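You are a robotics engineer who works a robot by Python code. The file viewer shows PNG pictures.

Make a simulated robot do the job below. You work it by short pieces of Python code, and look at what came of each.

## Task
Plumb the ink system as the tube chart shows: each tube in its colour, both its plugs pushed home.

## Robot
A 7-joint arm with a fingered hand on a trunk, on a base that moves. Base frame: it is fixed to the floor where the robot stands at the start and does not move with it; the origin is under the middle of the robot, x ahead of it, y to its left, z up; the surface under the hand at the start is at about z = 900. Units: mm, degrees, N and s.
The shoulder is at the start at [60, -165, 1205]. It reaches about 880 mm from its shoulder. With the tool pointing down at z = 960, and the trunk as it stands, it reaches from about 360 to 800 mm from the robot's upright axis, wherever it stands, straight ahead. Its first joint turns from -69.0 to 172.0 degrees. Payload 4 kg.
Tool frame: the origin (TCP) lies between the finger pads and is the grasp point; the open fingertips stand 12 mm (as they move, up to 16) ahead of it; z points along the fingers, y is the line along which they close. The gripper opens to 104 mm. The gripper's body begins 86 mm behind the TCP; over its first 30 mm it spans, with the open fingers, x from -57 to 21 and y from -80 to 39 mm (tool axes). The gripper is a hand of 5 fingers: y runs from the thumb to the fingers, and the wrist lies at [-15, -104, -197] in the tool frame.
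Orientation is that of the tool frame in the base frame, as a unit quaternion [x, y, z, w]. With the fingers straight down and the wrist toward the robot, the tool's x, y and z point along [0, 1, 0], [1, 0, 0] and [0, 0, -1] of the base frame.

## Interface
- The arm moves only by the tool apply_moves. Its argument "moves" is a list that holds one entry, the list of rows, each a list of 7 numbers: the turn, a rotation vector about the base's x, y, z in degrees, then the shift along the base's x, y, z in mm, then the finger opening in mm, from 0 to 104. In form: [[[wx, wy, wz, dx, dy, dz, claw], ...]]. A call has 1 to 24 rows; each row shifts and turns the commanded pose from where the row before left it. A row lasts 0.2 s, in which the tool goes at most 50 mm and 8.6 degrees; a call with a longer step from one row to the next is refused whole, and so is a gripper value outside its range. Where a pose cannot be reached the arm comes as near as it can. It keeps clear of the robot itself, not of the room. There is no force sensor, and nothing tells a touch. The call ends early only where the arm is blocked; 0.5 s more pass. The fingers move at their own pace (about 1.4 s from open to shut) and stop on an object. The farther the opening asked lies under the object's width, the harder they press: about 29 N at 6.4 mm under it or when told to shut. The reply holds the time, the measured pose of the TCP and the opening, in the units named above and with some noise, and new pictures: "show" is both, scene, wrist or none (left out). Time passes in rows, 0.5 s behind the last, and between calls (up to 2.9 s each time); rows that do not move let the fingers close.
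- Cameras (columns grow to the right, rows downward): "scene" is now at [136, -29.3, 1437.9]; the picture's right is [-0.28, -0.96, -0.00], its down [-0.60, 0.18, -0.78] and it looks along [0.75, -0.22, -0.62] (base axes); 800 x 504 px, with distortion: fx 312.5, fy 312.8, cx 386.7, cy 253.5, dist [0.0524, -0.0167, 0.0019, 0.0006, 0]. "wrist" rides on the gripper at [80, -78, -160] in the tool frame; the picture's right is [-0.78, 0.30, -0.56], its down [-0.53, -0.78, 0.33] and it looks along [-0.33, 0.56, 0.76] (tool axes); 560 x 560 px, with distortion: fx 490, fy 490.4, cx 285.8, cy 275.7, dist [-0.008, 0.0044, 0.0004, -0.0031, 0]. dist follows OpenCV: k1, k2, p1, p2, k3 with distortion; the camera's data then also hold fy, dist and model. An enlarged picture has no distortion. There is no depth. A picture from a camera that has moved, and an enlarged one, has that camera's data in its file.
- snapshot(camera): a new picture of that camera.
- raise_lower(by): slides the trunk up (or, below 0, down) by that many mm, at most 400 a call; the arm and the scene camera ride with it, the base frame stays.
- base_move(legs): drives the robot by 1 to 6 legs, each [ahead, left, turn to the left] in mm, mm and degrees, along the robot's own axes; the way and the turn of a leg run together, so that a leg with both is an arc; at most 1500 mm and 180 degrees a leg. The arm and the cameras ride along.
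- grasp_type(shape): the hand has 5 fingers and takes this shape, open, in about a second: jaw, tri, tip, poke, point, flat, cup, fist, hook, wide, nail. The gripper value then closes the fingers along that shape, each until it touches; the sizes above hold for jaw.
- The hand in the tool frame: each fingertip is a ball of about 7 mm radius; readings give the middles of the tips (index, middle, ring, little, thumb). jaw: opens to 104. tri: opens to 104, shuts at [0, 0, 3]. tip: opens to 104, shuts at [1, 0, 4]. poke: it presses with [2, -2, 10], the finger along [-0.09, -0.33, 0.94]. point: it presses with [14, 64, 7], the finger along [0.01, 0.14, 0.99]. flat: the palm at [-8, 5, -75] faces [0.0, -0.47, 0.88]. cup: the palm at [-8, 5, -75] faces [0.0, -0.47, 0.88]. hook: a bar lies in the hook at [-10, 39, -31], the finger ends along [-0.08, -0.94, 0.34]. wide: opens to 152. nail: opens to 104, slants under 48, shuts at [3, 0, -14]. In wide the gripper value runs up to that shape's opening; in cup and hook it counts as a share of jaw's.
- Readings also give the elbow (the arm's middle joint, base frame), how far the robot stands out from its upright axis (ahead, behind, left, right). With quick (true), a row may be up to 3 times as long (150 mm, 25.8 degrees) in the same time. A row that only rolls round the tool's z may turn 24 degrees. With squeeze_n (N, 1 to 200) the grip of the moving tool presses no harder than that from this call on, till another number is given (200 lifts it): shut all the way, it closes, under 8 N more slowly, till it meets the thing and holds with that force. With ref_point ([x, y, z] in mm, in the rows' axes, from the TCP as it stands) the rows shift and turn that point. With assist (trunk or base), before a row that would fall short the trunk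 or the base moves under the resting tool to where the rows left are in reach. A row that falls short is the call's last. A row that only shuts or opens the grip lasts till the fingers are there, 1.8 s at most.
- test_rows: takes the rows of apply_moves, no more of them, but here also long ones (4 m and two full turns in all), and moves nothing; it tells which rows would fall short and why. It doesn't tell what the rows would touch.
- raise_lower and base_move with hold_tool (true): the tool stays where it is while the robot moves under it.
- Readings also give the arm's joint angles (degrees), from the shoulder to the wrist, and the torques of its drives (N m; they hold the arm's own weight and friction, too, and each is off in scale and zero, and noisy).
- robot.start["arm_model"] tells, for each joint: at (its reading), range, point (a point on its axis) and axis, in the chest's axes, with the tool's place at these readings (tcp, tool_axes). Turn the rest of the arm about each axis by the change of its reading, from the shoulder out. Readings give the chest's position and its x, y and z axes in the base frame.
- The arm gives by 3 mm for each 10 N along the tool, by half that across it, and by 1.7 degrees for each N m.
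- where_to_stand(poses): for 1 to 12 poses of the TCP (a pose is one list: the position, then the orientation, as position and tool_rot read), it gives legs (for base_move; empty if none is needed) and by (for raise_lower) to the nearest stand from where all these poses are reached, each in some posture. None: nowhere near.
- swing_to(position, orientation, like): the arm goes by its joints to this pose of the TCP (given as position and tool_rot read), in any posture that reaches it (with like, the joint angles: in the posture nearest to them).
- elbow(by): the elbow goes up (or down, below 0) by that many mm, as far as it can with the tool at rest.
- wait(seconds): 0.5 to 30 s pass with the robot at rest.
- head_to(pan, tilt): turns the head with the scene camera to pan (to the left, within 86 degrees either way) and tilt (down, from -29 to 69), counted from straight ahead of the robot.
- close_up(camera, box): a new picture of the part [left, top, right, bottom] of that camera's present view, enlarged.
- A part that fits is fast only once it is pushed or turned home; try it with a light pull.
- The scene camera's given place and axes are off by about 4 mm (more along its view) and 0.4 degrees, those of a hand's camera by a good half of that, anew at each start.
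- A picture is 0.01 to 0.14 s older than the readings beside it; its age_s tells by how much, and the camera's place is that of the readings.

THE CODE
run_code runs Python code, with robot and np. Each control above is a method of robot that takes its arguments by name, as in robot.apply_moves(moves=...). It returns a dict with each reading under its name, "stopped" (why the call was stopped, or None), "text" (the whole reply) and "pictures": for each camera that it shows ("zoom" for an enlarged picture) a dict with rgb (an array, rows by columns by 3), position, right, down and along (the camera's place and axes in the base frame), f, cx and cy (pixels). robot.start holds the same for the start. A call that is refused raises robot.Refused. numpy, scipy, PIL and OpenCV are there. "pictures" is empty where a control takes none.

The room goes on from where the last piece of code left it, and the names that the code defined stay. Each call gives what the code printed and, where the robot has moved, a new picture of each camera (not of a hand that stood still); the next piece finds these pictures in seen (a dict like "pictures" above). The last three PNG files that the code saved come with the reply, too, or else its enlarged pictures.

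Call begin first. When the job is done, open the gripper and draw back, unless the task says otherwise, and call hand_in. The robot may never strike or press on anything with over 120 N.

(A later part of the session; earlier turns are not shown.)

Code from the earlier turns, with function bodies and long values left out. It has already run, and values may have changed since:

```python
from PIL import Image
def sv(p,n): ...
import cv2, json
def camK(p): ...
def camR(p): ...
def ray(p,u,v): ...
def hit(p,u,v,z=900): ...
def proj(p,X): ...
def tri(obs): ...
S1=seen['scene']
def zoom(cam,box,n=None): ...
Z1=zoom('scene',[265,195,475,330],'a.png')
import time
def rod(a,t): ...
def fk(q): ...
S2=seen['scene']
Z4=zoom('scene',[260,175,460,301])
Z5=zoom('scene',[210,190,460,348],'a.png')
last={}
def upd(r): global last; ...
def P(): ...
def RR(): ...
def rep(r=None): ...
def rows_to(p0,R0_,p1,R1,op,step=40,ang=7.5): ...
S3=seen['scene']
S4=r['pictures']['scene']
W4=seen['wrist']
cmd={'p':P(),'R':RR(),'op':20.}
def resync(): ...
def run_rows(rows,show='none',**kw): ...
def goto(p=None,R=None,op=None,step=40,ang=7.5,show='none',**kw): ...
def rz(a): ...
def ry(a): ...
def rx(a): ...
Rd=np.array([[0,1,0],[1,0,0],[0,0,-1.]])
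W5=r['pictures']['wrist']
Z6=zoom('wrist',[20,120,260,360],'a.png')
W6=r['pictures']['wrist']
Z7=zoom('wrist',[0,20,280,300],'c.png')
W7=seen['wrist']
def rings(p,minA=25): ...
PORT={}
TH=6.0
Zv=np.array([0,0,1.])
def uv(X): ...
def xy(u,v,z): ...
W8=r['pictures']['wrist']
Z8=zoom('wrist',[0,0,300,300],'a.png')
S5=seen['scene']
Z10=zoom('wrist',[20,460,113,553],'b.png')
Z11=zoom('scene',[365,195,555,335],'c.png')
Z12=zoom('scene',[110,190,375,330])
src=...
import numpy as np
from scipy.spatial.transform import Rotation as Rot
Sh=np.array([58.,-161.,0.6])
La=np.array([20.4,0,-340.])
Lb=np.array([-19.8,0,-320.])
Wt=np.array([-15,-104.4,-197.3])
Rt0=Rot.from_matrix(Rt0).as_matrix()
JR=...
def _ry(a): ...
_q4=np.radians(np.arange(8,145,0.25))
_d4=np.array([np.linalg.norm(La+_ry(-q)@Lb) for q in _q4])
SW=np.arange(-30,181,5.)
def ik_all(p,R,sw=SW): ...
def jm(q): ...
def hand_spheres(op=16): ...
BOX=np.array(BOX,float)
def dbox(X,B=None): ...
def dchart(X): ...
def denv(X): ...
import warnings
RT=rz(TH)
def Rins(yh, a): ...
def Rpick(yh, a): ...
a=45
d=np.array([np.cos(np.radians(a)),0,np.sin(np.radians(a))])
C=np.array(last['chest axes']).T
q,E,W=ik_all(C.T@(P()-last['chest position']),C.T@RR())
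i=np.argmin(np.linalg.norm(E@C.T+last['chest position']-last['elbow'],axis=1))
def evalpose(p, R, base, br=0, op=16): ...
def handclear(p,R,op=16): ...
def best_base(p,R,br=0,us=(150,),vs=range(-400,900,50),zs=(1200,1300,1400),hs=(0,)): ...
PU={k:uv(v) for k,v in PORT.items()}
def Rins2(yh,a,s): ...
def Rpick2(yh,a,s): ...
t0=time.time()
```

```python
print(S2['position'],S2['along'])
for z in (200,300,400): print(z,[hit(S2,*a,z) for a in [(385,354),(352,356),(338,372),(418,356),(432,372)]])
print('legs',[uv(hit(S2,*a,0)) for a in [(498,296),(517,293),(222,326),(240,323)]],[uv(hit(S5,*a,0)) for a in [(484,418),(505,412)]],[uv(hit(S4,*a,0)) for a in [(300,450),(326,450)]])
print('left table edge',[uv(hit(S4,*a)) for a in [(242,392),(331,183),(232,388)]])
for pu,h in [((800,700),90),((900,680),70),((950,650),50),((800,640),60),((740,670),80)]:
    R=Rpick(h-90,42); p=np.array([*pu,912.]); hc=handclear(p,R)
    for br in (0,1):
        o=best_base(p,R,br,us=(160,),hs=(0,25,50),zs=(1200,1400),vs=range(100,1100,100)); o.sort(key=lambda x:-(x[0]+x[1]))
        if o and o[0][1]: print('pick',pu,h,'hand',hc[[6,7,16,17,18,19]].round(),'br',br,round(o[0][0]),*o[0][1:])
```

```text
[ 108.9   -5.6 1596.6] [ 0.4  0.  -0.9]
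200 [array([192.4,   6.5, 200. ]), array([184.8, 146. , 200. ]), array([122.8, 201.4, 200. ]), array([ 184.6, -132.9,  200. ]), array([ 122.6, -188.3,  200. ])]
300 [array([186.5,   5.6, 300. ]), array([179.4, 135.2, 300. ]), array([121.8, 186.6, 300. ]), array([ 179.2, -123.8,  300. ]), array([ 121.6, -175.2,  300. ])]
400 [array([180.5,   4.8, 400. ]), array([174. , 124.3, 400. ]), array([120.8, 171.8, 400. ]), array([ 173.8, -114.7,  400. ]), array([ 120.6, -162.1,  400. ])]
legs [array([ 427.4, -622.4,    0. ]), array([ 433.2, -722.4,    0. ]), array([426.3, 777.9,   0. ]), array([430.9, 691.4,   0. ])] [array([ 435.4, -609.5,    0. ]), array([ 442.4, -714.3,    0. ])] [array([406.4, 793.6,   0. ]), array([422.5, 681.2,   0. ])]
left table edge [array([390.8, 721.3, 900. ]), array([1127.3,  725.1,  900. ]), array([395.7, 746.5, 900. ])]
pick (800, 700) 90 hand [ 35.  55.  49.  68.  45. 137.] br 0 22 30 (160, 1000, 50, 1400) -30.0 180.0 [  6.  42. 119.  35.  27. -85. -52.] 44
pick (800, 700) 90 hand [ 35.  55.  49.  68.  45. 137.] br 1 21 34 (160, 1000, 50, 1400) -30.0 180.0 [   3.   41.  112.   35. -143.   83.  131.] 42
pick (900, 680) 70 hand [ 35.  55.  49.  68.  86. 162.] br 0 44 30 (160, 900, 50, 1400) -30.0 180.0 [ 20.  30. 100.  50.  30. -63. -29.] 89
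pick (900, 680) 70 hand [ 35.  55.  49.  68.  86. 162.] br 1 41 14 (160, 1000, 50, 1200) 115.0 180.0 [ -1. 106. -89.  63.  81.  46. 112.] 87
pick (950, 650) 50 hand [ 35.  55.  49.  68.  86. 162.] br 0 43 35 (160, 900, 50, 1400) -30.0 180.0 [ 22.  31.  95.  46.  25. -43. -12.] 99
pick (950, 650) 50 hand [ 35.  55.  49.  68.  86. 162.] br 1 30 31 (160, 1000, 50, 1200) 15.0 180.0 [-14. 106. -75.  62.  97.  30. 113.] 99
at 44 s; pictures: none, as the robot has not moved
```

```python
def chest():
    C=RT.T@np.array(last['chest axes']).T; return uv(last['chest position']),C
def base_now():
    c,C=chest(); return (c[0],c[1],np.degrees(np.arctan2(C[1,0],C[0,0])),c[2])
def PT_(): return uv(P())
def RT_(): return RT.T@RR()
def show_opts(p,R,base=None,every=3):
    base=base or base_now()
    for br in (0,1):
        o=evalpose(np.array(p,float),R,base,br)
        if o is None: print('unreachable'); return
        q,cl,E=o
        for i in range(0,len(SW),every):
            if jm(q[i])>5 and cl[i]>10: print(br,SW[i],q[i].round(),'jm',jm(q[i]).round(),'cl',cl[i].round(),'E',E[i].round())
def body_pts(q,base,op=16):
    C=rz(base[2]); c=np.array([base[0],base[1],base[3]]); p,R,pts,ax=fk(q); p=C@p+c; R=C@R; E=C@pts[3]+c; W=C@pts[5]+c; S=C@Sh+c
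    H=hand_spheres(op); t=np.linspace(0,1,8)[:,None]
    X=np.r_[H[:,:3]@R.T+p,E*(1-t)+W*t,E*(1-t)+S*t]; r=np.r_[H[:,3],np.full(8,50),np.full(8,62)]
    return X,r,p,R
def path_check(q0,q1,base=None,n=15):
    base=base or base_now(); cl=[];ps=[]
    for t in np.linspace(0,1,n):
        X,r,p,R=body_pts(np.array(q0)*(1-t)+np.array(q1)*t,base); cl.append((denv(X)-r).min()); ps.append(p)
    return np.array(cl),np.array(ps)
def qfor(p,R,sw,br,base=None):
    base=base or base_now(); C=rz(base[2]); c=np.array([base[0],base[1],base[3]])
    return ik_all(C.T@(np.array(p,float)-c),C.T@R,[sw])[0][0,br]
def swing(p,R,q,mincl=30):
    cl,ps=path_check(last['joint angles'],q)
    assert cl[1:-1].min()>=min(mincl,cl[0]-3,cl[-1]-3),('clearance',cl)
    r=upd(robot.swing_to(position=[float(x) for x in RT@np.array(p,float)],orientation=[float(x) for x in Rot.from_matrix(RT@R).as_quat()],like=[float(x) for x in q]))
    cmd['p']=RT@np.array(p,float); cmd['R']=RT@R
    if r['stopped'] or np.linalg.norm(P()-cmd['p'])>10: print(r['text']); resync(); raise RuntimeError('swing')
    return r
def go(p=None,R=None,op=None,**kw):
    return goto(None if p is None else RT@np.array(p,float),None if R is None else RT@R,op,**kw)
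def cp(): return uv(cmd['p'])
def cR(): return RT.T@cmd['R']
def base_to(u,v,h,hold=False,turn_first=True):
    b=base_now(); assert u<=175
    legs=[]; dh=h-b[2]; d=np.array([u-b[0],v-b[1],0])
    if turn_first:
        if abs(dh)>1.5: legs.append([0,0,float(dh)])
        dd=rz(-(h if abs(dh)>1.5 else b[2]))@d
        if np.linalg.norm(d)>8: legs.append([float(dd[0]),float(dd[1]),0])
    else:
        dd=rz(-b[2])@d
        if np.linalg.norm(d)>8: legs.append([float(dd[0]),float(dd[1]),0])
        if abs(dh)>1.5: legs.append([0,0,float(dh)])
    if not legs: return last
    r=upd(robot.base_move(legs=legs,hold_tool=True) if hold else robot.base_move(legs=legs)); resync()
    if r['stopped']: print(r['text']); raise RuntimeError('base')
    return r
def trunk_to(z,hold=False):
    dz=float(np.clip(z-base_now()[3],-400,last['trunk travel left (down, up)'][1]-1))
    r=upd(robot.raise_lower(by=dz,hold_tool=True) if hold else robot.raise_lower(by=dz)); resync(); return r
def look(pt):
    c,C=chest(); d=C.T@(np.array(pt,float)-c)-[0,0,220]
    pan=np.degrees(np.arctan2(d[1],d[0]-40)); tilt=np.degrees(np.arctan2(-d[2],np.hypot(d[0]-40,d[1])-80))
    r=upd(robot.head_to(pan=float(np.clip(pan,-85,85)),tilt=float(np.clip(tilt,-28,68)))); return r['pictures']['scene']
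def st(): print('t',last['time'],'p',PT_(),'cmd',cp(),'op',last['opening'],'J',np.array(last['joint angles']).round(),'el',uv(last['elbow']).round(),'base',np.array(base_now()).round(),last['stopped'] or '')
st()
for b in [(160,50,25,1400),(160,25,50,1400),(160,25,50,1300)]:
    print(b); show_opts([708,-198,912],Rpick(0,42),b)
```

```text
t 42.5 p [ 605.9 -396.1 1294.7] cmd [ 605.9 -396.1 1294.7] op 16.3 J [  92.   69.  -75.  110. -106.   90. -127.] el [ 287. -576. 1418.] base [  93. -103.   -1. 1408.] 
(160, 50, 25, 1400)
0 -30.0 [ 23.   8.  86.  75.  30. -95. -44.] jm 20.0 cl 99.0 E [ 430.  -76. 1094.]
0 -15.0 [ 14.   9.  75.  75.  42. -89. -36.] jm 26.0 cl 99.0 E [ 392. -102. 1080.]
0 0.0 [  6.  13.  64.  75.  53. -82. -30.] jm 33.0 cl 99.0 E [ 358. -136. 1075.]
0 15.0 [ -2.  17.  54.  75.  64. -74. -25.] jm 40.0 cl 99.0 E [ 331. -176. 1080.]
0 30.0 [ -9.  23.  44.  75.  75. -66. -21.] jm 46.0 cl 99.0 E [ 311. -217. 1094.]
0 45.0 [-15.  30.  35.  75.  86. -56. -19.] jm 51.0 cl 99.0 E [ 301. -259. 1117.]
0 60.0 [-21.  37.  26.  75.  97. -47. -20.] jm 45.0 cl 99.0 E [ 301. -297. 1146.]
0 75.0 [-25.  46.  17.  75. 112. -38. -23.] jm 41.0 cl 99.0 E [ 312. -329. 1180.]
0 90.0 [-28.  54.   7.  75. 131. -30. -32.] jm 33.0 cl 99.0 E [ 331. -354. 1217.]
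0 105.0 [-28.  63.  -5.  75. 157. -24. -48.] jm 7.0 cl 99.0 E [ 359. -369. 1253.]
0 135.0 [  -0.   79.  -56.   75. -140.  -27.  -91.] jm 24.0 cl 99.0 E [ 430. -366. 1317.]
0 150.0 [  47.   79. -115.   75. -119.  -35. -103.] jm 32.0 cl 99.0 E [ 469. -349. 1339.]
1 -30.0 [  23.    8.   86.   75. -150.   95.  136.] jm 14.0 cl 99.0 E [ 430.  -76. 1094.]
1 -15.0 [  14.    9.   75.   75. -138.   89.  144.] jm 26.0 cl 99.0 E [ 392. -102. 1080.]
1 0.0 [   6.   13.   64.   75. -127.   82.  150.] jm 22.0 cl 99.0 E [ 358. -136. 1075.]
1 15.0 [  -2.   17.   54.   75. -116.   74.  155.] jm 17.0 cl 99.0 E [ 331. -176. 1080.]
1 30.0 [  -9.   23.   44.   75. -105.   66.  159.] jm 13.0 cl 99.0 E [ 311. -217. 1094.]
1 45.0 [-15.  30.  35.  75. -94.  56. 161.] jm 11.0 cl 99.0 E [ 301. -259. 1117.]
1 60.0 [-21.  37.  26.  75. -83.  47. 160.] jm 12.0 cl 99.0 E [ 301. -297. 1146.]
1 75.0 [-25.  46.  17.  75. -68.  38. 157.] jm 15.0 cl 99.0 E [ 312. -329. 1180.]
1 90.0 [-28.  54.   7.  75. -49.  30. 148.] jm 24.0 cl 99.0 E [ 331. -354. 1217.]
1 105.0 [-28.  63.  -5.  75. -23.  24. 132.] jm 38.0 cl 99.0 E [ 359. -369. 1253.]
1 120.0 [-22.  72. -23.  75.  10.  23. 108.] jm 44.0 cl 99.0 E [ 392. -373. 1288.]
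1 135.0 [ -0.  79. -56.  75.  40.  27.  89.] jm 66.0 cl 99.0 E [ 430. -366. 1317.]
1 150.0 [  47.   79. -115.   75.   61.   35.   77.] jm 32.0 cl 99.0 E [ 469. -349. 1339.]
(160, 25, 50, 1400)
0 -30.0 [  16.   18.  117.   76.   29. -101.  -48.] jm 14.0 cl 99.0 E [ 466.  -55. 1093.]
0 -15.0 [  7.  15. 107.  76.  42. -95. -40.] jm 20.0 cl 99.0 E [ 425.  -77. 1079.]
0 0.0 [ -2.  13.  98.  76.  54. -89. -34.] jm 26.0 cl 99.0 E [ 387. -106. 1074.]
0 15.0 [-11.  13.  88.  76.  65. -80. -29.] jm 35.0 cl 99.0 E [ 354. -142. 1079.]
0 30.0 [-20.  14.  78.  76.  76. -72. -26.] jm 37.0 cl 99.0 E [ 329. -181. 1093.]
0 45.0 [-29.  17.  68.  76.  87. -62. -24.] jm 37.0 cl 99.0 E [ 314. -221. 1116.]
0 60.0 [-37.  21.  58.  76.  99. -53. -25.] jm 29.0 cl 99.0 E [ 309. -260. 1146.]
0 75.0 [-45.  26.  49.  76. 113. -44. -28.] jm 21.0 cl 99.0 E [ 315. -293. 1180.]
0 90.0 [-52.  32.  41.  76. 130. -36. -36.] jm 14.0 cl 99.0 E [ 331. -321. 1217.]
0 105.0 [-59.  39.  33.  76. 154. -30. -50.] jm 7.0 cl 99.0 E [ 357. -339. 1254.]
1 -30.0 [  16.   18.  117.   76. -151.  101.  132.] jm 13.0 cl 99.0 E [ 466.  -55. 1093.]
1 -15.0 [   7.   15.  107.   76. -138.   95.  140.] jm 20.0 cl 99.0 E [ 425.  -77. 1079.]
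1 0.0 [  -2.   13.   98.   76. -126.   89.  146.] jm 26.0 cl 99.0 E [ 387. -106. 1074.]
1 15.0 [ -11.   13.   88.   76. -115.   80.  151.] jm 21.0 cl 99.0 E [ 354. -142. 1079.]
1 30.0 [ -20.   14.   78.   76. -104.   72.  154.] jm 18.0 cl 99.0 E [ 329. -181. 1093.]
1 45.0 [-29.  17.  68.  76. -93.  62. 156.] jm 16.0 cl 99.0 E [ 314. -221. 1116.]
1 60.0 [-37.  21.  58.  76. -81.  53. 155.] jm 17.0 cl 99.0 E [ 309. -260. 1146.]
1 75.0 [-45.  26.  49.  76. -67.  44. 152.] jm 20.0 cl 99.0 E [ 315. -293. 1180.]
1 90.0 [-52.  32.  41.  76. -50.  36. 144.] jm 14.0 cl 99.0 E [ 331. -321. 1217.]
1 105.0 [-59.  39.  33.  76. -26.  30. 130.] jm 7.0 cl 99.0 E [ 357. -339. 1254.]
(160, 25, 50, 1300)
0 -15.0 [   9.   17.  105.   92.   43. -107.  -27.] jm 8.0 cl 21.0 E [437. -75. 983.]
0 0.0 [ -2.  14.  98.  92.  55. -99. -20.] jm 16.0 cl 15.0 E [ 392. -111.  977.]
0 15.0 [-13.  14.  89.  92.  65. -89. -14.] jm 26.0 cl 34.0 E [ 352. -153.  983.]
0 30.0 [-23.  15.  81.  92.  75. -79. -10.] jm 36.0 cl 64.0 E [ 320. -198. 1002.]
0 45.0 [-34.  17.  73.  92.  84. -68.  -8.] jm 32.0 cl 89.0 E [ 299. -243. 1033.]
0 60.0 [-44.  21.  66.  92.  94. -57.  -8.] jm 22.0 cl 99.0 E [ 289. -285. 1072.]
0 75.0 [-55.  25.  59.  92. 106. -46. -11.] jm 11.0 cl 99.0 E [ 291. -320. 1118.]
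0 135.0 [  85.  127. -139.   92. -151.  -26.  -81.] jm 8.0 cl 99.0 E [ 409. -363. 1303.]
0 150.0 [  72.  119. -139.   92. -126.  -34.  -98.] jm 8.0 cl 99.0 E [ 456. -345. 1333.]
0 165.0 [  55.  112. -134.   92. -110.  -43. -106.] jm 13.0 cl 99.0 E [ 503. -317. 1352.]
0 180.0 [  29.  105. -119.   92.  -97.  -54. -110.] jm 28.0 cl 99.0 E [ 548. -281. 1359.]
1 -15.0 [   9.   17.  105.   92. -137.  107.  153.] jm 8.0 cl 21.0 E [437. -75. 983.]
1 0.0 [  -2.   14.   98.   92. -125.   99.  160.] jm 12.0 cl 15.0 E [ 392. -111.  977.]
1 15.0 [ -13.   14.   89.   92. -115.   89.  166.] jm 6.0 cl 34.0 E [ 352. -153.  983.]
1 120.0 [  96.  135. -136.   92.   -4.   24.  124.] jm 11.0 cl 99.0 E [ 367. -369. 1263.]
1 135.0 [  85.  127. -139.   92.   29.   26.   99.] jm 8.0 cl 99.0 E [ 409. -363. 1303.]
1 150.0 [  72.  119. -139.   92.   54.   34.   82.] jm 8.0 cl 99.0 E [ 456. -345. 1333.]
1 165.0 [  55.  112. -134.   92.   70.   43.   74.] jm 13.0 cl 99.0 E [ 503. -317. 1352.]
1 180.0 [  29.  105. -119.   92.   83.   54.   70.] jm 28.0 cl 99.0 E [ 548. -281. 1359.]
at 44 s; pictures: none, as the robot has not moved
```

```python
def swing_path(p,R,q1,mincl=30,maxd=70):
    q0=np.array(last['joint angles']); q1=np.array(q1); cl,ps=path_check(q0,q1,n=25)
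    print('swing clearance',cl.min().round(),'z range',ps[:,2].min().round(),ps[:,2].max().round())
    assert cl[1:-1].min()>=min(mincl,cl[0]-3,cl[-1]-3),cl
    n=int(np.ceil(np.abs(q1-q0).max()/maxd)); b=base_now()
    for i in range(1,n):
        q=q0+(q1-q0)*i/n; X,r,pp,Rr=body_pts(q,b); swing(pp,Rr,q,0)
    return swing(p,R,q1,0)
base_to(155,-60,15); st()
p=[700,-198,1060]; R=Rpick(0,42); show_opts(p,R)
q=qfor(p,R,65,0); print(q); cl,ps=path_check(last['joint angles'],q); print(cl,ps)
```

```text
t 46.4 p [ 726.7 -203.  1293.1] cmd [ 726.7 -203.  1293.1] op 16.3 J [  92.   69.  -75.  110. -106.   90. -127.] el [ 470. -460. 1419.] base [ 155.  -60.   15. 1407.] 
0 -30.0 [  24.  -10.   57.  107.   28. -102.  -18.] jm 13.0 cl 143.0 E [ 385. -117. 1105.]
0 -15.0 [ 15.  -3.  47. 107.  38. -95.  -7.] jm 20.0 cl 127.0 E [ 350. -169. 1083.]
0 0.0 [  7.   6.  38. 107.  47. -87.   2.] jm 28.0 cl 130.0 E [ 321. -227. 1075.]
0 15.0 [  1.  15.  29. 107.  54. -77.  10.] jm 37.0 cl 146.0 E [ 300. -289. 1083.]
0 30.0 [ -5.  26.  22. 107.  60. -67.  17.] jm 37.0 cl 171.0 E [ 289. -350. 1105.]
0 45.0 [ -9.  37.  15. 107.  66. -56.  23.] jm 37.0 cl 203.0 E [ 287. -406. 1139.]
0 60.0 [-12.  48.   7. 107.  70. -44.  29.] jm 37.0 cl 239.0 E [ 296. -453. 1185.]
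0 75.0 [-13.  60.  -1. 107.  74. -33.  35.] jm 37.0 cl 247.0 E [ 314. -488. 1238.]
0 90.0 [ -9.  72. -14. 107.  76. -21.  43.] jm 37.0 cl 247.0 E [ 340. -509. 1295.]
0 105.0 [ 18.  82. -51. 107.  72.  -9.  56.] jm 37.0 cl 247.0 E [ 374. -513. 1351.]
0 120.0 [ 100.   80. -141.  107.  -58.   -5. -166.] jm 6.0 cl 247.0 E [ 411. -501. 1404.]
0 150.0 [ -59.  122.   -1.  107.  -75.  -28. -131.] jm 7.0 cl 247.0 E [ 489. -434. 1484.]
0 165.0 [ -60.  134.   -9.  107.  -72.  -40. -124.] jm 6.0 cl 247.0 E [ 524. -382. 1506.]
1 -30.0 [  24.  -10.   57.  107. -152.  102.  162.] jm 10.0 cl 143.0 E [ 385. -117. 1105.]
1 30.0 [  -5.   26.   22.  107. -120.   67. -163.] jm 9.0 cl 171.0 E [ 289. -350. 1105.]
1 45.0 [  -9.   37.   15.  107. -114.   56. -157.] jm 15.0 cl 203.0 E [ 287. -406. 1139.]
1 60.0 [ -12.   48.    7.  107. -110.   44. -151.] jm 21.0 cl 239.0 E [ 296. -453. 1185.]
1 75.0 [ -13.   60.   -1.  107. -106.   33. -145.] jm 27.0 cl 247.0 E [ 314. -488. 1238.]
1 90.0 [  -9.   72.  -14.  107. -104.   21. -137.] jm 35.0 cl 247.0 E [ 340. -509. 1295.]
1 105.0 [  18.   82.  -51.  107. -108.    9. -124.] jm 37.0 cl 247.0 E [ 374. -513. 1351.]
1 120.0 [ 100.   80. -141.  107.  122.    5.   14.] jm 6.0 cl 247.0 E [ 411. -501. 1404.]
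1 150.0 [-59. 122.  -1. 107. 105.  28.  49.] jm 7.0 cl 247.0 E [ 489. -434. 1484.]
1 165.0 [-60. 134.  -9. 107. 108.  40.  56.] jm 6.0 cl 247.0 E [ 524. -382. 1506.]
[-12.8  52.3   4.7 106.8  71.7 -40.4  31.4]
[318.9 286.2 234.1 212.2 226.9 242.6 257.8 270.7 269.1 256.6 252.4 211.2
 170.2 152.8 141.6] [[ 725.1 -199.3 1296.6]
 [ 700.  -125.3 1285.7]
 [ 674.3  -61.9 1298.3]
 [ 658.   -15.6 1329.5]
 [ 658.4   10.  1369.6]
 [ 677.8   14.2 1406.3]
 [ 713.2   -0.4 1428. ]
 [ 756.8  -29.  1426.4]
 [ 798.4  -65.4 1398.9]
 [ 828.3 -103.3 1348.5]
 [ 839.6 -137.3 1282.9]
 [ 829.4 -164.2 1212.3]
 [ 799.3 -182.7 1146.9]
 [ 754.3 -193.6 1094.8]
 [ 700.7 -199.1 1060.9]]
at 46 s; pictures: scene, wrist
```

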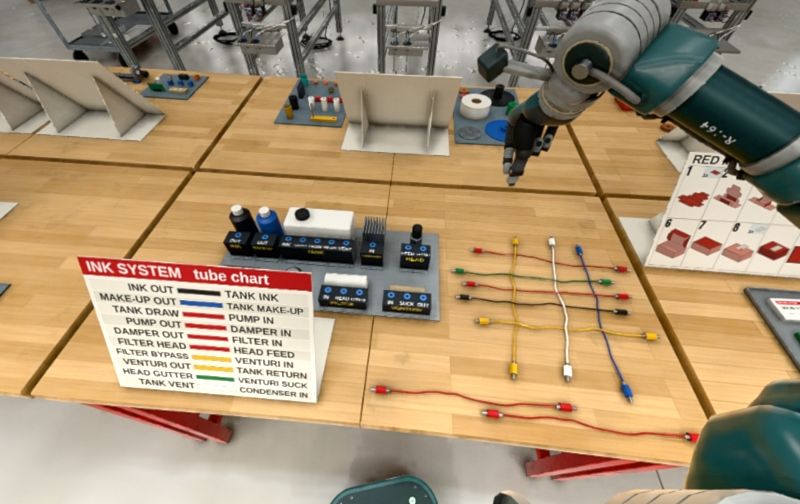

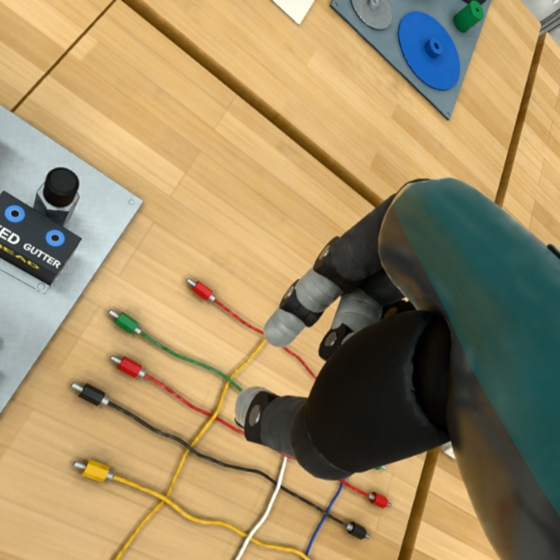

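```python
S6=seen['scene'];W10=seen['wrist']
print(uv(hit(S6,645,266)),uv(hit(S6,619,218)),uv(hit(S4,139,246)),uv(hit(S4,176,206)),uv(hit(S4,150,331)),uv(hit(S4,192,282)))
BOX=np.r_[BOX,[[790,1030,-1200,-715,900,1170],[400,750,-1100,-780,900,925],[780,1060,1100,1600,900,1170],[490,760,900,1200,900,960]]]
r=swing_path(p,R,q); st()
S=look([700,-198,950])
```

```text
[ 860.1 -696.2  900. ] [1043.7 -691.2  900. ] [ 742.5 1210.6  900. ] [ 924.7 1206.4  900. ] [ 494.1 1005.3  900. ] [642.7 985.4 900. ]
swing clearance 142.0 z range 1061.0 1430.0
t 56.0 p [ 699.5 -197.4 1059.3] cmd [ 700. -198. 1060.] op 16.3 J [-12.  52.   4. 107.  70. -40.  33.] el [ 301. -466. 1203.] base [ 152.  -61.   15. 1409.]
at 57 s; pictures: scene, wrist
```

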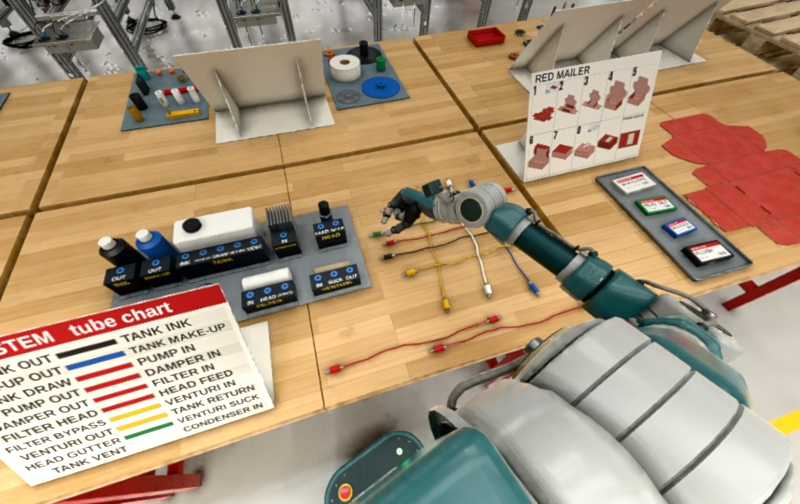

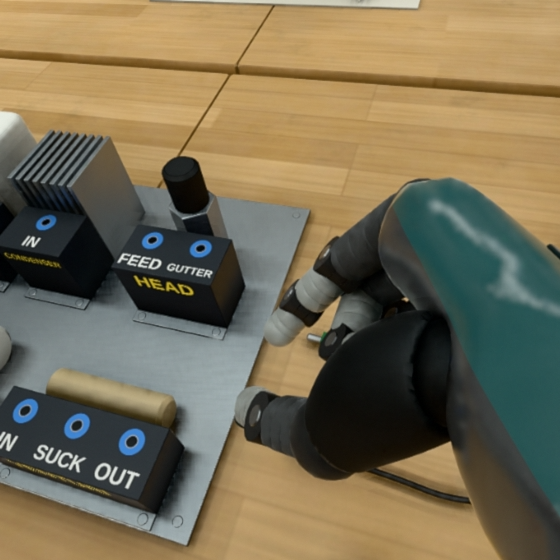

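```python
ps=[];qs=[];cs=[];al=[]
for i in range(8):
    r=robot.snapshot(camera='wrist'); w=r['pictures']['wrist']; cs.append(w['position']); al.append(w['along'])
    if 'position' in r: ps.append(r['position']); qs.append(r['tool_rot'])
print(r.keys()); print(np.std(cs,0),np.std(al,0)*1000); print(np.array(cs)[:3]); 
if ps: print(np.std(ps,0),np.std(qs,0)*1000)
print(rings(w))
W11=w; print({k:v for k,v in w.items() if k!='rgb'}); print(last['position'],last['tool_rot'])
Z=zoom('scene',[370,165,510,255],'a.png')
```

```text
dict_keys(['stopped', 'text', 'taken', 'pictures'])
[0. 0. 0.] [0. 0. 0.]
[[ 643.1 -178.8 1230.9]
 [ 643.1 -178.8 1230.9]
 [ 643.1 -178.8 1230.9]]
[(131.44918823242188, 441.5137023925781, 30.43714141845703, 24.563066482543945), (76.4979476928711, 425.5950622558594, 29.97563934326172, 22.4299259185791), (24.991437911987305, 410.65972900390625, 29.3311767578125, 20.68724250793457), (200.3037567138672, 248.4000701904297, 23.317699432373047, 17.483867645263672), (152.1193389892578, 240.1140899658203, 22.811351776123047, 16.38377857208252), (45.62814712524414, 222.262939453125, 21.876617431640625, 13.448446273803711)]
{'position': array([ 643.1, -178.8, 1230.9]), 'right': array([ 0.4, -0.9, -0.1]), 'down': array([-0.8, -0.3, -0.6]), 'along': array([ 0.5,  0.3, -0.8]), 'f': 490.0, 'cx': 285.8, 'cy': 275.7, 'fy': 490.4, 'dist': array([-0.,  0.,  0., -0.,  0.]), 'model': 'radial', 'age_s': 0.043}
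[716.6, -123.3, 1059.6] [0.625, 0.694, 0.241, -0.266]
at 57 s; pictures: a.png
```

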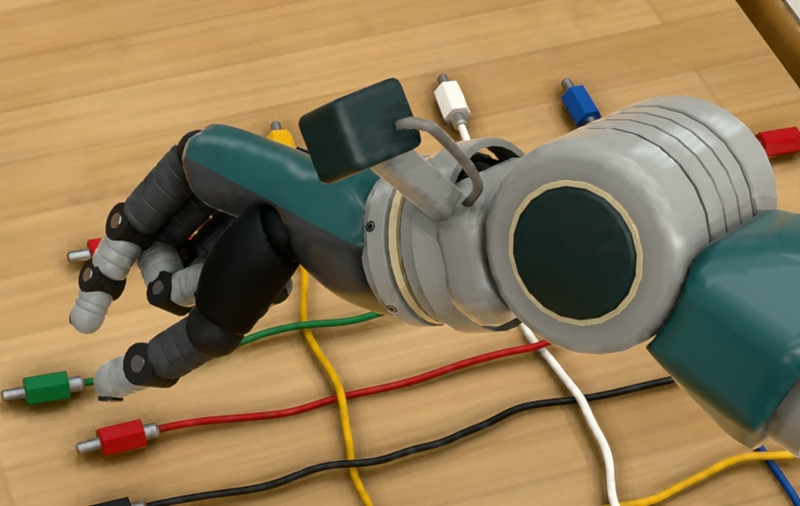

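```python
np.set_printoptions(precision=2,suppress=True)
ps=[];cs=[];al=[];qs=[]
for i in range(6):
    r=upd(robot.wait(seconds=0.5)); w=robot.snapshot(camera='wrist')['pictures']['wrist']; cs.append(w['position']); al.append(w['along']); ps.append(r['position']); qs.append(r['tool_rot'])
print(np.std(cs,0),np.std(al,0)*1000,np.std(ps,0),np.std(qs,0)*1000)
print(RR().T@(w['position']-P()), camR(w)@RR()*100)
cal=[]
def grab():
    w=robot.snapshot(camera='wrist')['pictures']['wrist']; cal.append(w); return w
grab()
for p,R in [([700,-120,1060],Rpick(0,20)),([730,-80,1060],Rpick(0,0)),([760,-40,1080],Rins(20,70)),([760,0,1060],Rins(50,55)),([800,-20,1050],Rins(80,45)),([720,-30,1030],Rins(100,45))]:
    o=evalpose(np.array(p,float),R,base_now(),0); i=np.argmax(np.minimum(jm(o[0]),o[1]/2)); print(handclear(np.array(p,float),R).min().round(),SW[i],o[0][i].round(),o[1][i].round(),SW[(jm(o[0])>8)&(o[1]>25)][[0,-1]])
```

```text
[0. 0. 0.] [0.04 0.   0.  ] [0. 0. 0.] [0.   0.   0.37 0.37]
[  79.43  -79.01 -158.98] [[-77.62  29.56 -55.69]
 [-53.46 -77.7   33.26]
 [-33.44  55.58  76.12]]
113.0 5.0 [  7.   6.  13. 116.  18. -85.  15.] 132.0 [-20. 115.]
100.0 75.0 [ 51.  49. -67. 109.  29. -78.  73.] 188.0 [-15. 125.]
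63.0 100.0 [  84.   39. -106.  101.   38.  -72.   67.] 140.0 [-15. 130.]
48.0 55.0 [ 39.  31. -55. 102.   9. -72.   9.] 104.0 [-15. 125.]
54.0 35.0 [ 21.  25. -24.  97.  27. -51. -53.] 165.0 [-20. 125.]
86.0 20.0 [  6.  16.  -5. 106.  48. -63. -93.] 138.0 [-20. 125.]
at 60 s; pictures: scene, wrist
```

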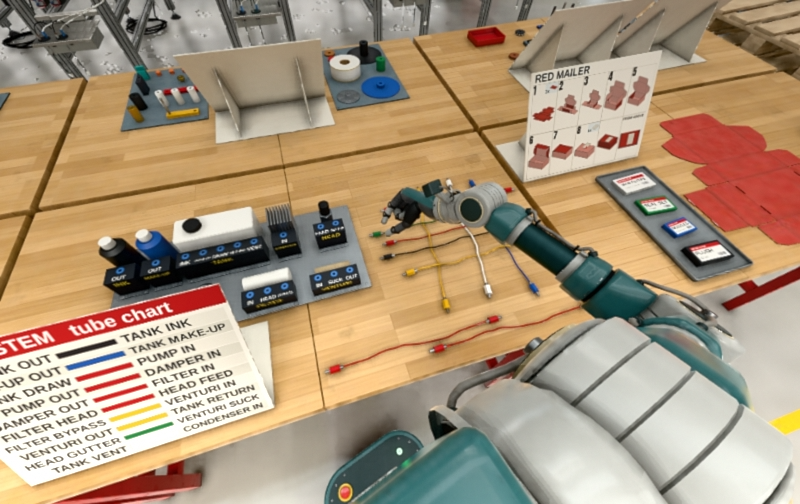

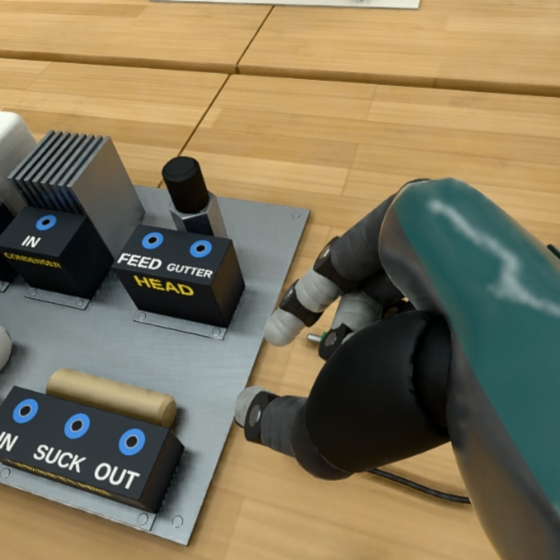

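```python
rel=[]
ims=[]
for p,R in [([700,-120,1060],Rpick(0,20)),([730,-80,1060],Rpick(0,0)),([760,-40,1080],Rins(20,70)),([760,0,1060],Rins(50,55)),([800,-20,1050],Rins(80,45)),([720,-30,1030],Rins(100,45))]:
    go(p,R); upd(robot.wait(seconds=0.5)); w=grab(); st(); print('  ',RR().T@(w['position']-P()), len(rings(w)))
    ims.append(cv2.resize(w['rgb'],(400,400)))
Image.fromarray(np.vstack([np.hstack(ims[:3]),np.hstack(ims[3:])])).save('a.png')
```

```text
t 62.0 p [ 697.04 -120.32 1061.2 ] cmd [ 700. -120. 1060.] op 16.3 J [  8.  45. -16. 118.  32. -67.  54.] el [ 365. -418. 1170.] base [ 153.  -61.   15. 1409.] 
   [  79.99  -78.93 -158.77] 6
t 63.6 p [ 728.82  -82.03 1060.  ] cmd [ 730.  -80. 1060.] op 16.3 J [ 27.  34. -33. 110.  16. -88.  51.] el [ 440. -337. 1162.] base [ 154.  -59.   15. 1408.] 
   [  81.1   -78.53 -159.92] 6
t 65.4 p [ 759.35  -40.29 1082.8 ] cmd [ 760.  -40. 1080.] op 16.3 J [ 41.  30. -46. 102.  12. -90.  31.] el [ 494. -294. 1186.] base [ 154.  -59.   15. 1408.] 
   [  80.55  -78.74 -157.75] 3
t 67.2 p [ 759.89    1.18 1060.4 ] cmd [ 760.    0. 1060.] op 16.3 J [ 41.  32. -57. 103.   9. -73.  12.] el [ 493. -307. 1193.] base [ 154.  -59.   15. 1408.] 
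   [  81.53  -78.65 -159.53] 6
t 69.2 p [ 801.34  -18.66 1050.3 ] cmd [ 800.  -20. 1050.] op 16.3 J [ 46.  46. -66.  98.  24. -38. -14.] el [ 494. -372. 1237.] base [ 155.  -59.   15. 1409.] 
   [  82.19  -80.36 -158.95] 6
t 70.7 p [ 723.13  -29.95 1028.9 ] cmd [ 720.  -30. 1030.] op 16.3 J [ 49.  57. -78. 106.  39. -21. -32.] el [ 471. -426. 1277.] base [ 153.  -61.   15. 1408.] 
   [  81.12  -78.09 -161.49] 8
at 71 s; pictures: scene, wrist, a.png
```

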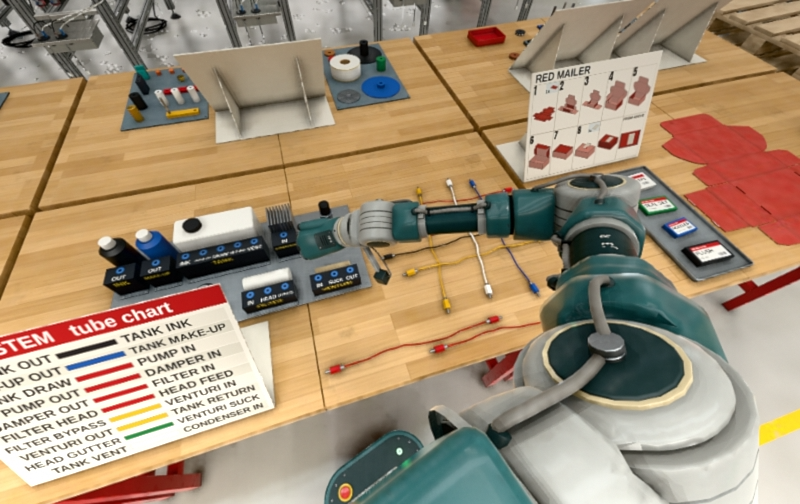

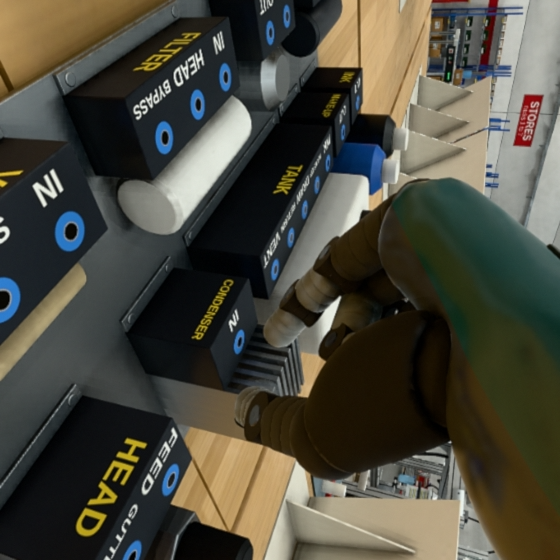

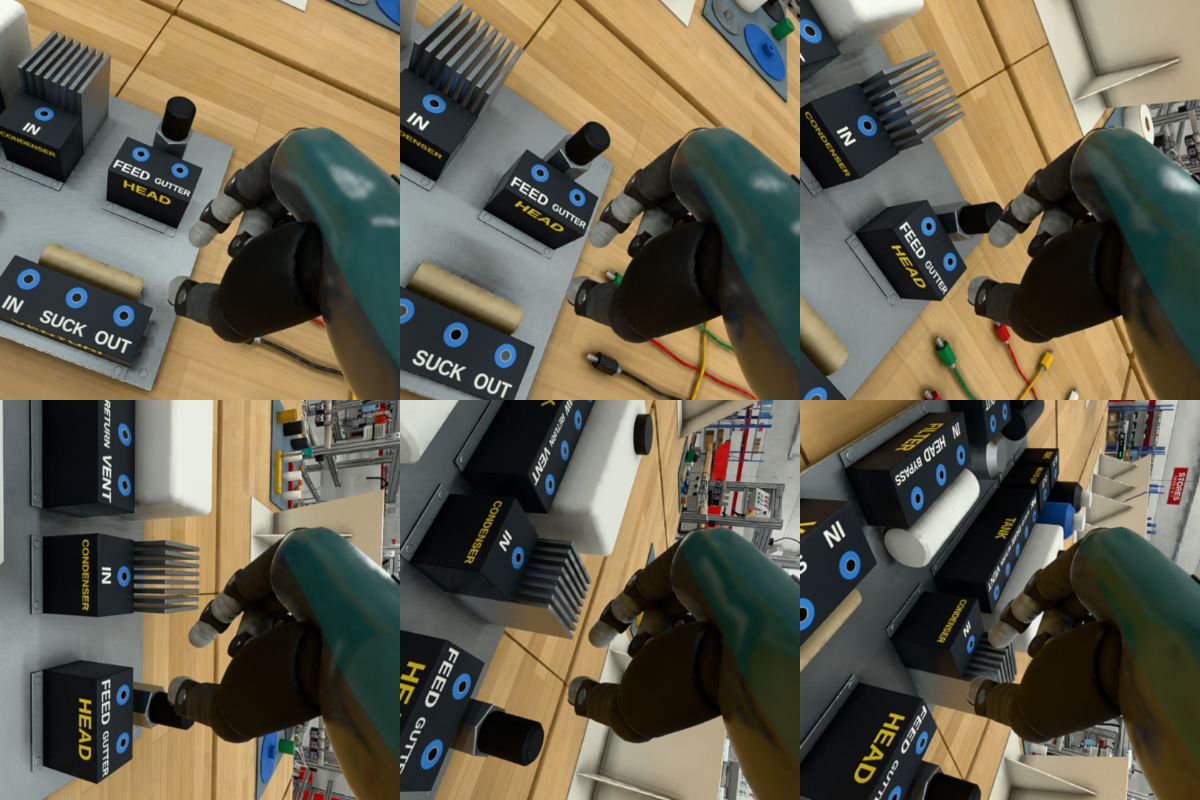

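```python
from scipy.optimize import least_squares
PORT['P_IN']=xy(677,408,940)
names=list(PORT); back=set(names[:10])
wv=[W4,W5,W6,W7,W8,W10,Z6,Z7,Z8]+cal; svs=[Z1,Z4,Z5,Z12]
def collect(vs,tol=12):
    O=[]
    for j,p in enumerate(vs):
        pr=np.array([proj(p,PORT[k]) for k in names]); dep=np.array([(PORT[k]-p['position'])@p['along'] for k in names])
        for x,y,a,b in rings(p):
            d=np.linalg.norm(pr-[x,y],axis=1)*np.abs(dep)/p['f']; d[dep<50]=1e9; i=d.argmin()
            if d[i]<tol and 14<a*dep[i]/p['f']<23: O.append((j,i,x,y))
    return O
def fixcam(p,c):
    Rm=Rot.from_matrix(camR(p).T).as_matrix(); q=dict(p); q['position']=np.array(p['position'])+Rm@c[:3]; R2=Rm@Rot.from_rotvec(c[3:6],degrees=True).as_matrix()
    q['right'],q['down'],q['along']=R2.T; return q
OW=collect(wv); OS=collect(svs); print(len(OW),len(OS))
def unpack(x):
    X=np.c_[x[14:].reshape(-1,2),[x[12] if k in back else x[13] for k in names]]; return x[:6],x[6:12],X
def resid(x,full=False):
    cw,cs,X=unpack(x); out=[]
    for vs,O,c,wt in ((wv,OW,cw,1),(svs,OS,cs,0.3)):
        fc=[fixcam(p,c) for p in vs]
        for j,i,u,v in O:
            dep=(X[i]-fc[j]['position'])@fc[j]['along']; out.append((proj(fc[j],X[i])-[u,v])*dep/fc[j]['f']*wt)
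    out=np.array(out)
    if full: return out
    return np.r_[out.ravel(),cw[:3]/10,cw[3:]/1,cs[:3]/15,cs[3:]/1.5]
x0=np.r_[np.zeros(12),960,937,np.array([PORT[k][:2] for k in names]).ravel()]
sol=least_squares(resid,x0,loss='soft_l1',f_scale=0.5); cw,cs,X=unpack(sol.x); print(cw,cs)
res=resid(sol.x,True)
for j in range(len(wv)):
    m=[n for n,o in enumerate(OW) if o[0]==j]
    if m: print(j,len(m),res[m].mean(0),res[m].std(0))
print(res[len(OW):].std(0)/0.3)
for k,x in zip(names,X): print(k,uv(x))
```

```text
121 63
[-1.34  1.5   3.81  0.09  0.28  0.13] [-2.11 -5.21  3.92 -0.14  0.37 -0.28]
0 12 [ 0.01 -0.78] [0.14 0.13]
1 11 [ 0.56 -0.19] [0.36 0.18]
2 13 [-0.08  0.52] [0.19 0.21]
3 13 [-0.4   0.23] [0.11 0.16]
4 12 [0.24 0.1 ] [0.26 0.27]
5 2 [-0.5  -1.93] [0.05 0.01]
6 5 [ 0.18 -0.35] [0.25 0.13]
7 8 [-0.39  0.29] [0.18 0.11]
8 6 [ 0.21 -0.16] [0.19 0.23]
9 6 [0.2  0.44] [0.29 0.08]
10 6 [0.91 0.04] [0.23 0.17]
11 5 [-1.74 -0.49] [0.22 0.16]
12 3 [-0.5  -0.34] [0.1  0.28]
13 5 [-0.08 -0.12] [0.1  0.41]
14 6 [ 0.36 -0.49] [0.04 0.25]
15 8 [-0.13  0.54] [0.23 0.38]
[0.24 0.19]
INK_OUT [815.8  421.78 961.69]
MU_OUT [816.42 346.74 961.69]
T_INK [816.61 281.92 961.69]
T_MU [817.23 241.89 961.69]
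T_DRAW [817.44 201.79 961.69]
T_RET [817.76 161.88 961.69]
T_VENT [818.   121.81 961.69]
C_IN [818.37  48.78 961.69]
H_FEED [819.01 -48.03 961.69]
H_GUT [819.36 -88.07 961.69]
P_IN [678.97 405.9  937.86]
P_OUT [679.66 365.74 937.86]
D_IN [680.35 270.94 937.86]
D_OUT [680.42 231.09 937.86]
F_IN [681.05 146.24 937.86]
F_HEAD [681.36 106.23 937.86]
F_BYP [681.61  66.42 937.86]
V_IN [682.14 -13.41 937.86]
V_SUCK [682.21 -53.54 937.86]
V_OUT [682.53 -93.31 937.86]
at 71 s; pictures: none, as the robot has not moved
```

```python
PU={k:uv(x) for k,x in zip(names,X)}; CW=cw.copy(); CS=cs.copy()
def tcam(p,cam):
    q=fixcam(p,CW if cam=='wrist' else CS)
    for k in ('position','right','down','along'): q[k]=RT.T@q[k]
    return q   # corrected, in the table frame
def snap(cam='wrist'): return tcam(robot.snapshot(camera=cam)['pictures'][cam],cam)
def zat(cam,X,half=40,n=None):
    p=snap(cam); u,v=proj(p,X); dep=(np.array(X)-p['position'])@p['along']; h=max(half*p['f']/dep,47 if cam=='wrist' else 42); asp=1 if cam=='wrist' else 800/506
    H,W=p['rgb'].shape[:2]; u=np.clip(u,h*asp,W-h*asp); v=np.clip(v,h,H-h)
    z=tcam(zoom(cam,[u-h*asp,v-h,u+h*asp,v+h]),cam)
    if n: sv(z,n)
    return z
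go([740,-120,1080],Rins(40,70)); go([715,-200,1050],Rpick(0,20),op=34); st()
go([708,-240,960],Rpick(0,42)); st()
Zp=zat('wrist',[708,-198,908],30,'a.png')
```

```text
t 74.8 p [ 714.89 -198.31 1050.3 ] cmd [ 715. -200. 1050.] op 29.2 J [ 16.  71. -36. 111.  44. -43.  65.] el [ 383. -493. 1294.] base [ 152.  -62.   15. 1407.] 
t 76.4 p [ 708.92 -237.91  959.3 ] cmd [ 708. -240.  960.] op 29.3 J [  2.  68. -36.  89. 121. -12.  -7.] el [ 354. -490. 1269.] base [ 154.  -61.   15. 1406.]
at 76 s; pictures: scene, wrist, a.png
```

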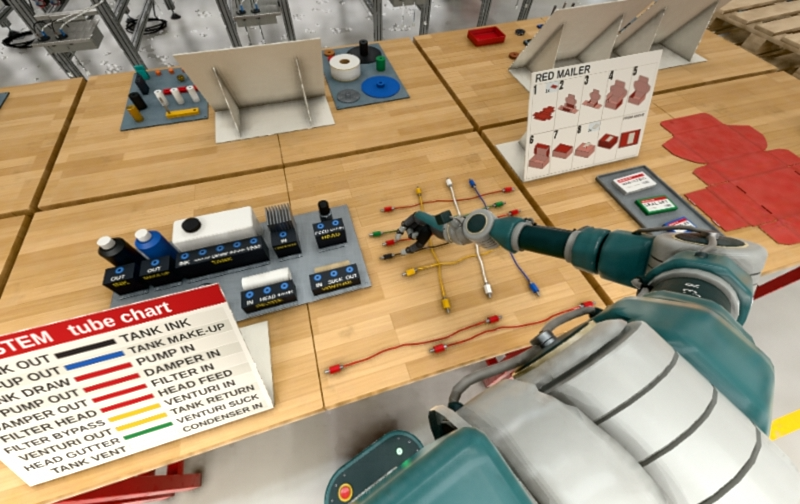

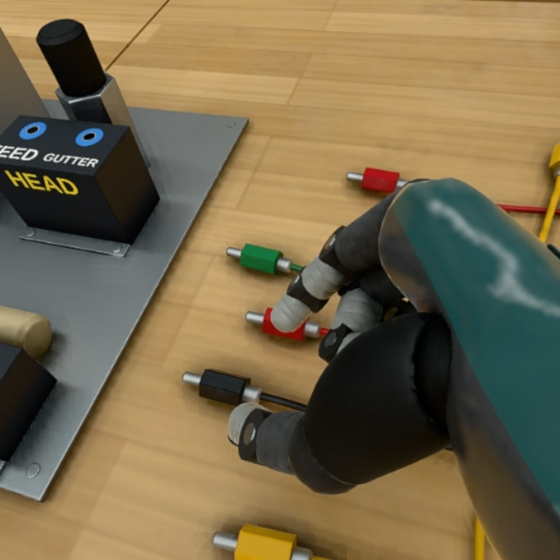

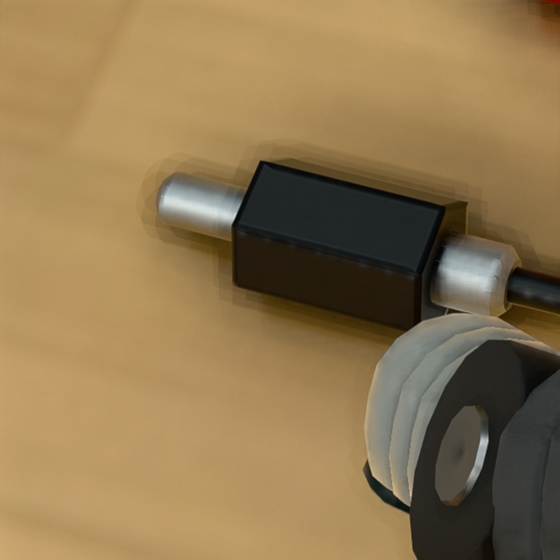

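```python
def plugpts(x):
    u,v,h,Rc,Lb=x; d=rz(h)@[1,0,0]; n=rz(h)@[0,-1,0]  # n: to the far side (+U for h=90)
    c=np.array([u,v,900+Rc*0.866])
    f=lambda s,ang: c+d*s*Lb/2+Rc*(np.cos(np.radians(ang))*n+np.sin(np.radians(ang))*Zv)
    return np.array([f(1,60),f(-1,60),f(1,120),f(-1,120),f(1,180),f(-1,0)])
px=np.array([(262,161),(445,207),(233,226),(417,271),(234,286),(467,202)])
s=least_squares(lambda x:(proj(Zp,plugpts(x))-px).ravel(),[708,-198,90,9,24]); print(s.x,s.fun)
zc=900+s.x[3]*0.866
print(hit(Zp,160,197,zc),hit(Zp,514,283,zc),hit(Zp,200,177,zc)-hit(Zp,188,232,zc),hit(Zp,490,240,zc)-hit(Zp,472,315,zc),hit(Zp,550,277,zc)-hit(Zp,543,308,zc))
print(last['fingertips'])
```

```text
[ 714.34 -203.58   89.72    7.8    21.26] [-0.4  -0.01 -1.1  -0.78  0.31 -0.2   1.33  2.42  0.34 -0.74 -0.52 -0.77]
[ 714.13 -180.56  906.76] [ 714.42 -222.38  906.76] [6.45 1.37 0.  ] [8.52 0.92 0.  ] [3.49 0.36 0.  ]
[[-0.1, 23.7, 5.0], [-9.0, -4.1, -46.8], [-24.6, -7.2, -55.4], [-36.5, -7.8, -62.3], [-0.1, -25.2, 2.7]]
at 76 s; pictures: none, as the robot has not moved
```

```python
r=upd(robot.elbow(by=-80)); st()
A=43
def pick_pose(c,h,a,zc=908.2,back=1.8):
    R=Rpick(h-90,a); d=rz(h)@[1,0,0]
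    ball=np.array([c[0],c[1],zc])-d*back
    return ball-R@np.array([0.3,-0.5,3.2]),R
pp,Rp=pick_pose([714.3,-203.6],89.7,A)
go(pp+[0,0,22],Rp,op=32,step=20); go(pp+[0,0,3],step=8); st()
Zq=zat('wrist',pp,35,'a.png'); print(RT_().T@(Zq['position']-PT_()))
print(hit(Zq,*proj(Zq,[714.3,-203.6,906.8]),906.8),proj(Zq,[714.3,-180.6,906.8]))
Zs=zat('scene',pp+[0,-40,20],70,'b.png')
```

```text
t 77.6 p [ 707.62 -237.77  959.4 ] cmd [ 708. -240.  960.] op 29.3 J [-10.  50.  -5.  89.  89. -31.   6.] el [ 307. -455. 1187.] base [ 152.  -62.   15. 1408.] 
t 79.5 p [ 715.4  -208.72  914.5 ] cmd [ 714.78 -207.8   913.34] op 29.2 J [ -4.  43.  -9.  81.  89. -30.  -0.] el [ 314. -421. 1155.] base [ 153.  -61.   15. 1409.] 
[  78.74  -78.01 -154.19]
[ 714.3 -203.6  906.8] [ 86.48 250.74]
at 80 s; pictures: scene, wrist, a.png, b.png
```

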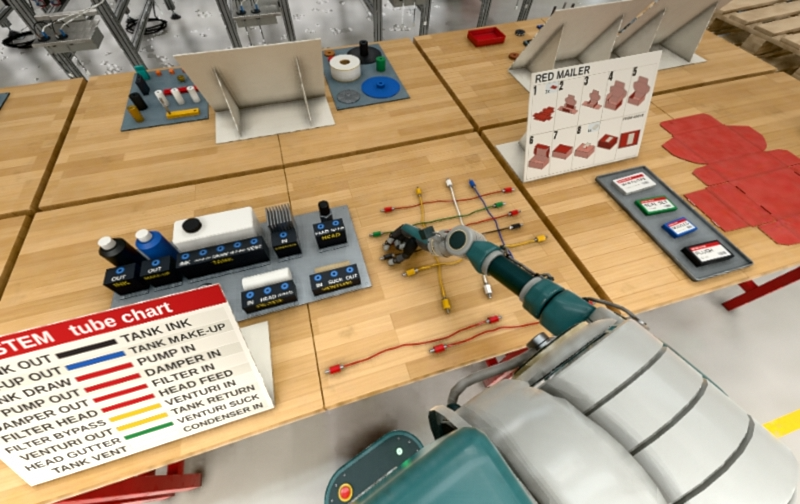

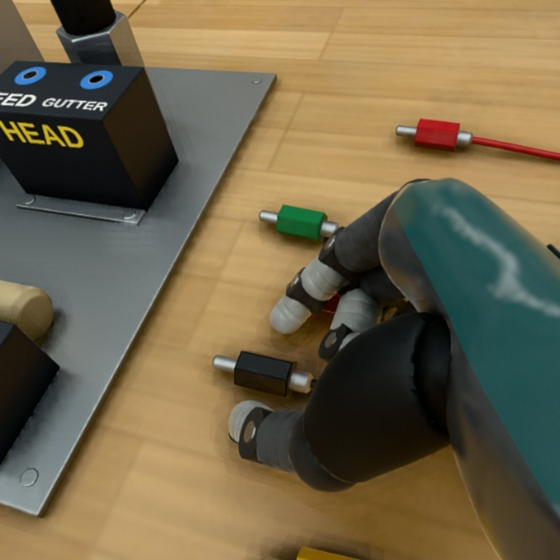

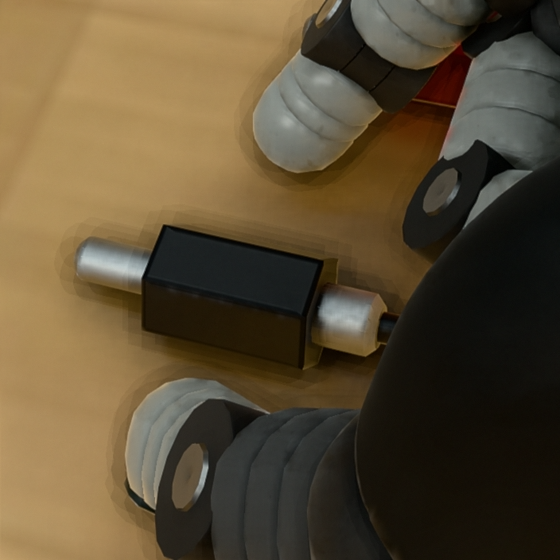

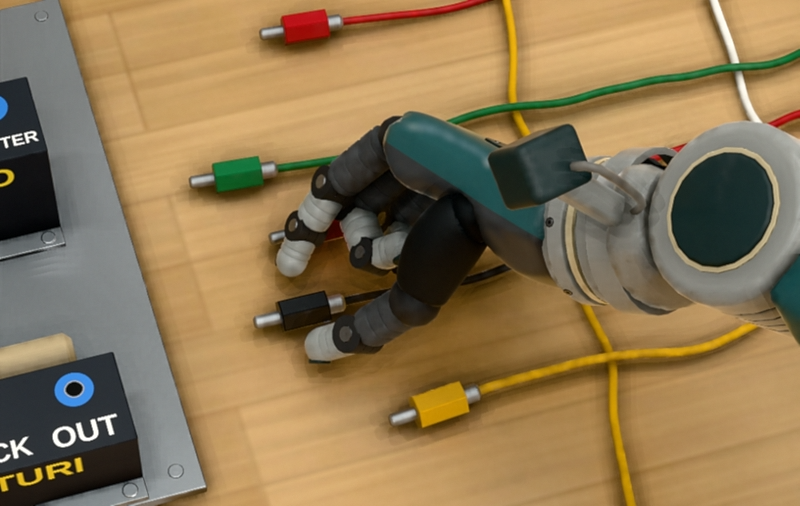

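```python
go(pp+[0,0,-0.5],step=3); st()
go(op=0,squeeze_n=12); st(); print(last['fingertips'])
Z1_=zat('wrist',pp,35,'a.png')
go(cp()+[0,0,25],step=8,squeeze_n=30); st(); print(last['fingertips'])
Z2_=zat('wrist',cp(),35,'b.png')
```

```text
t 80.4 p [ 716.35 -207.32  913.1 ] cmd [ 714.78 -207.8   909.84] op 30.9 J [ -4.  42.  -9.  80.  89. -30.  -1.] el [ 313. -418. 1153.] base [ 152.  -61.   15. 1409.] 
t 81.1 p [ 716.55 -207.34  912.7 ] cmd [ 714.78 -207.8   909.84] op 21.2 J [ -4.  42.  -9.  80.  89. -30.  -1.] el [ 315. -418. 1153.] base [ 153.  -61.   15. 1409.] 
[[0.6, 14.5, 4.2], [-9.0, -4.1, -46.8], [-24.6, -7.2, -55.4], [-36.5, -7.8, -62.3], [1.0, -19.1, 3.3]]
t 82.4 p [ 712.83 -208.35  934.9 ] cmd [ 714.78 -207.8   934.84] op 0.0 J [ -5.  46.  -9.  85.  86. -30.   6.] el [ 311. -432. 1170.] base [ 152.  -62.   15. 1408.] 
[[2.1, 3.7, 3.7], [-9.0, -4.1, -46.8], [-24.6, -7.2, -55.4], [-36.5, -7.8, -62.3], [0.4, -9.5, 2.7]]
at 83 s; pictures: scene, wrist, a.png, b.png
```

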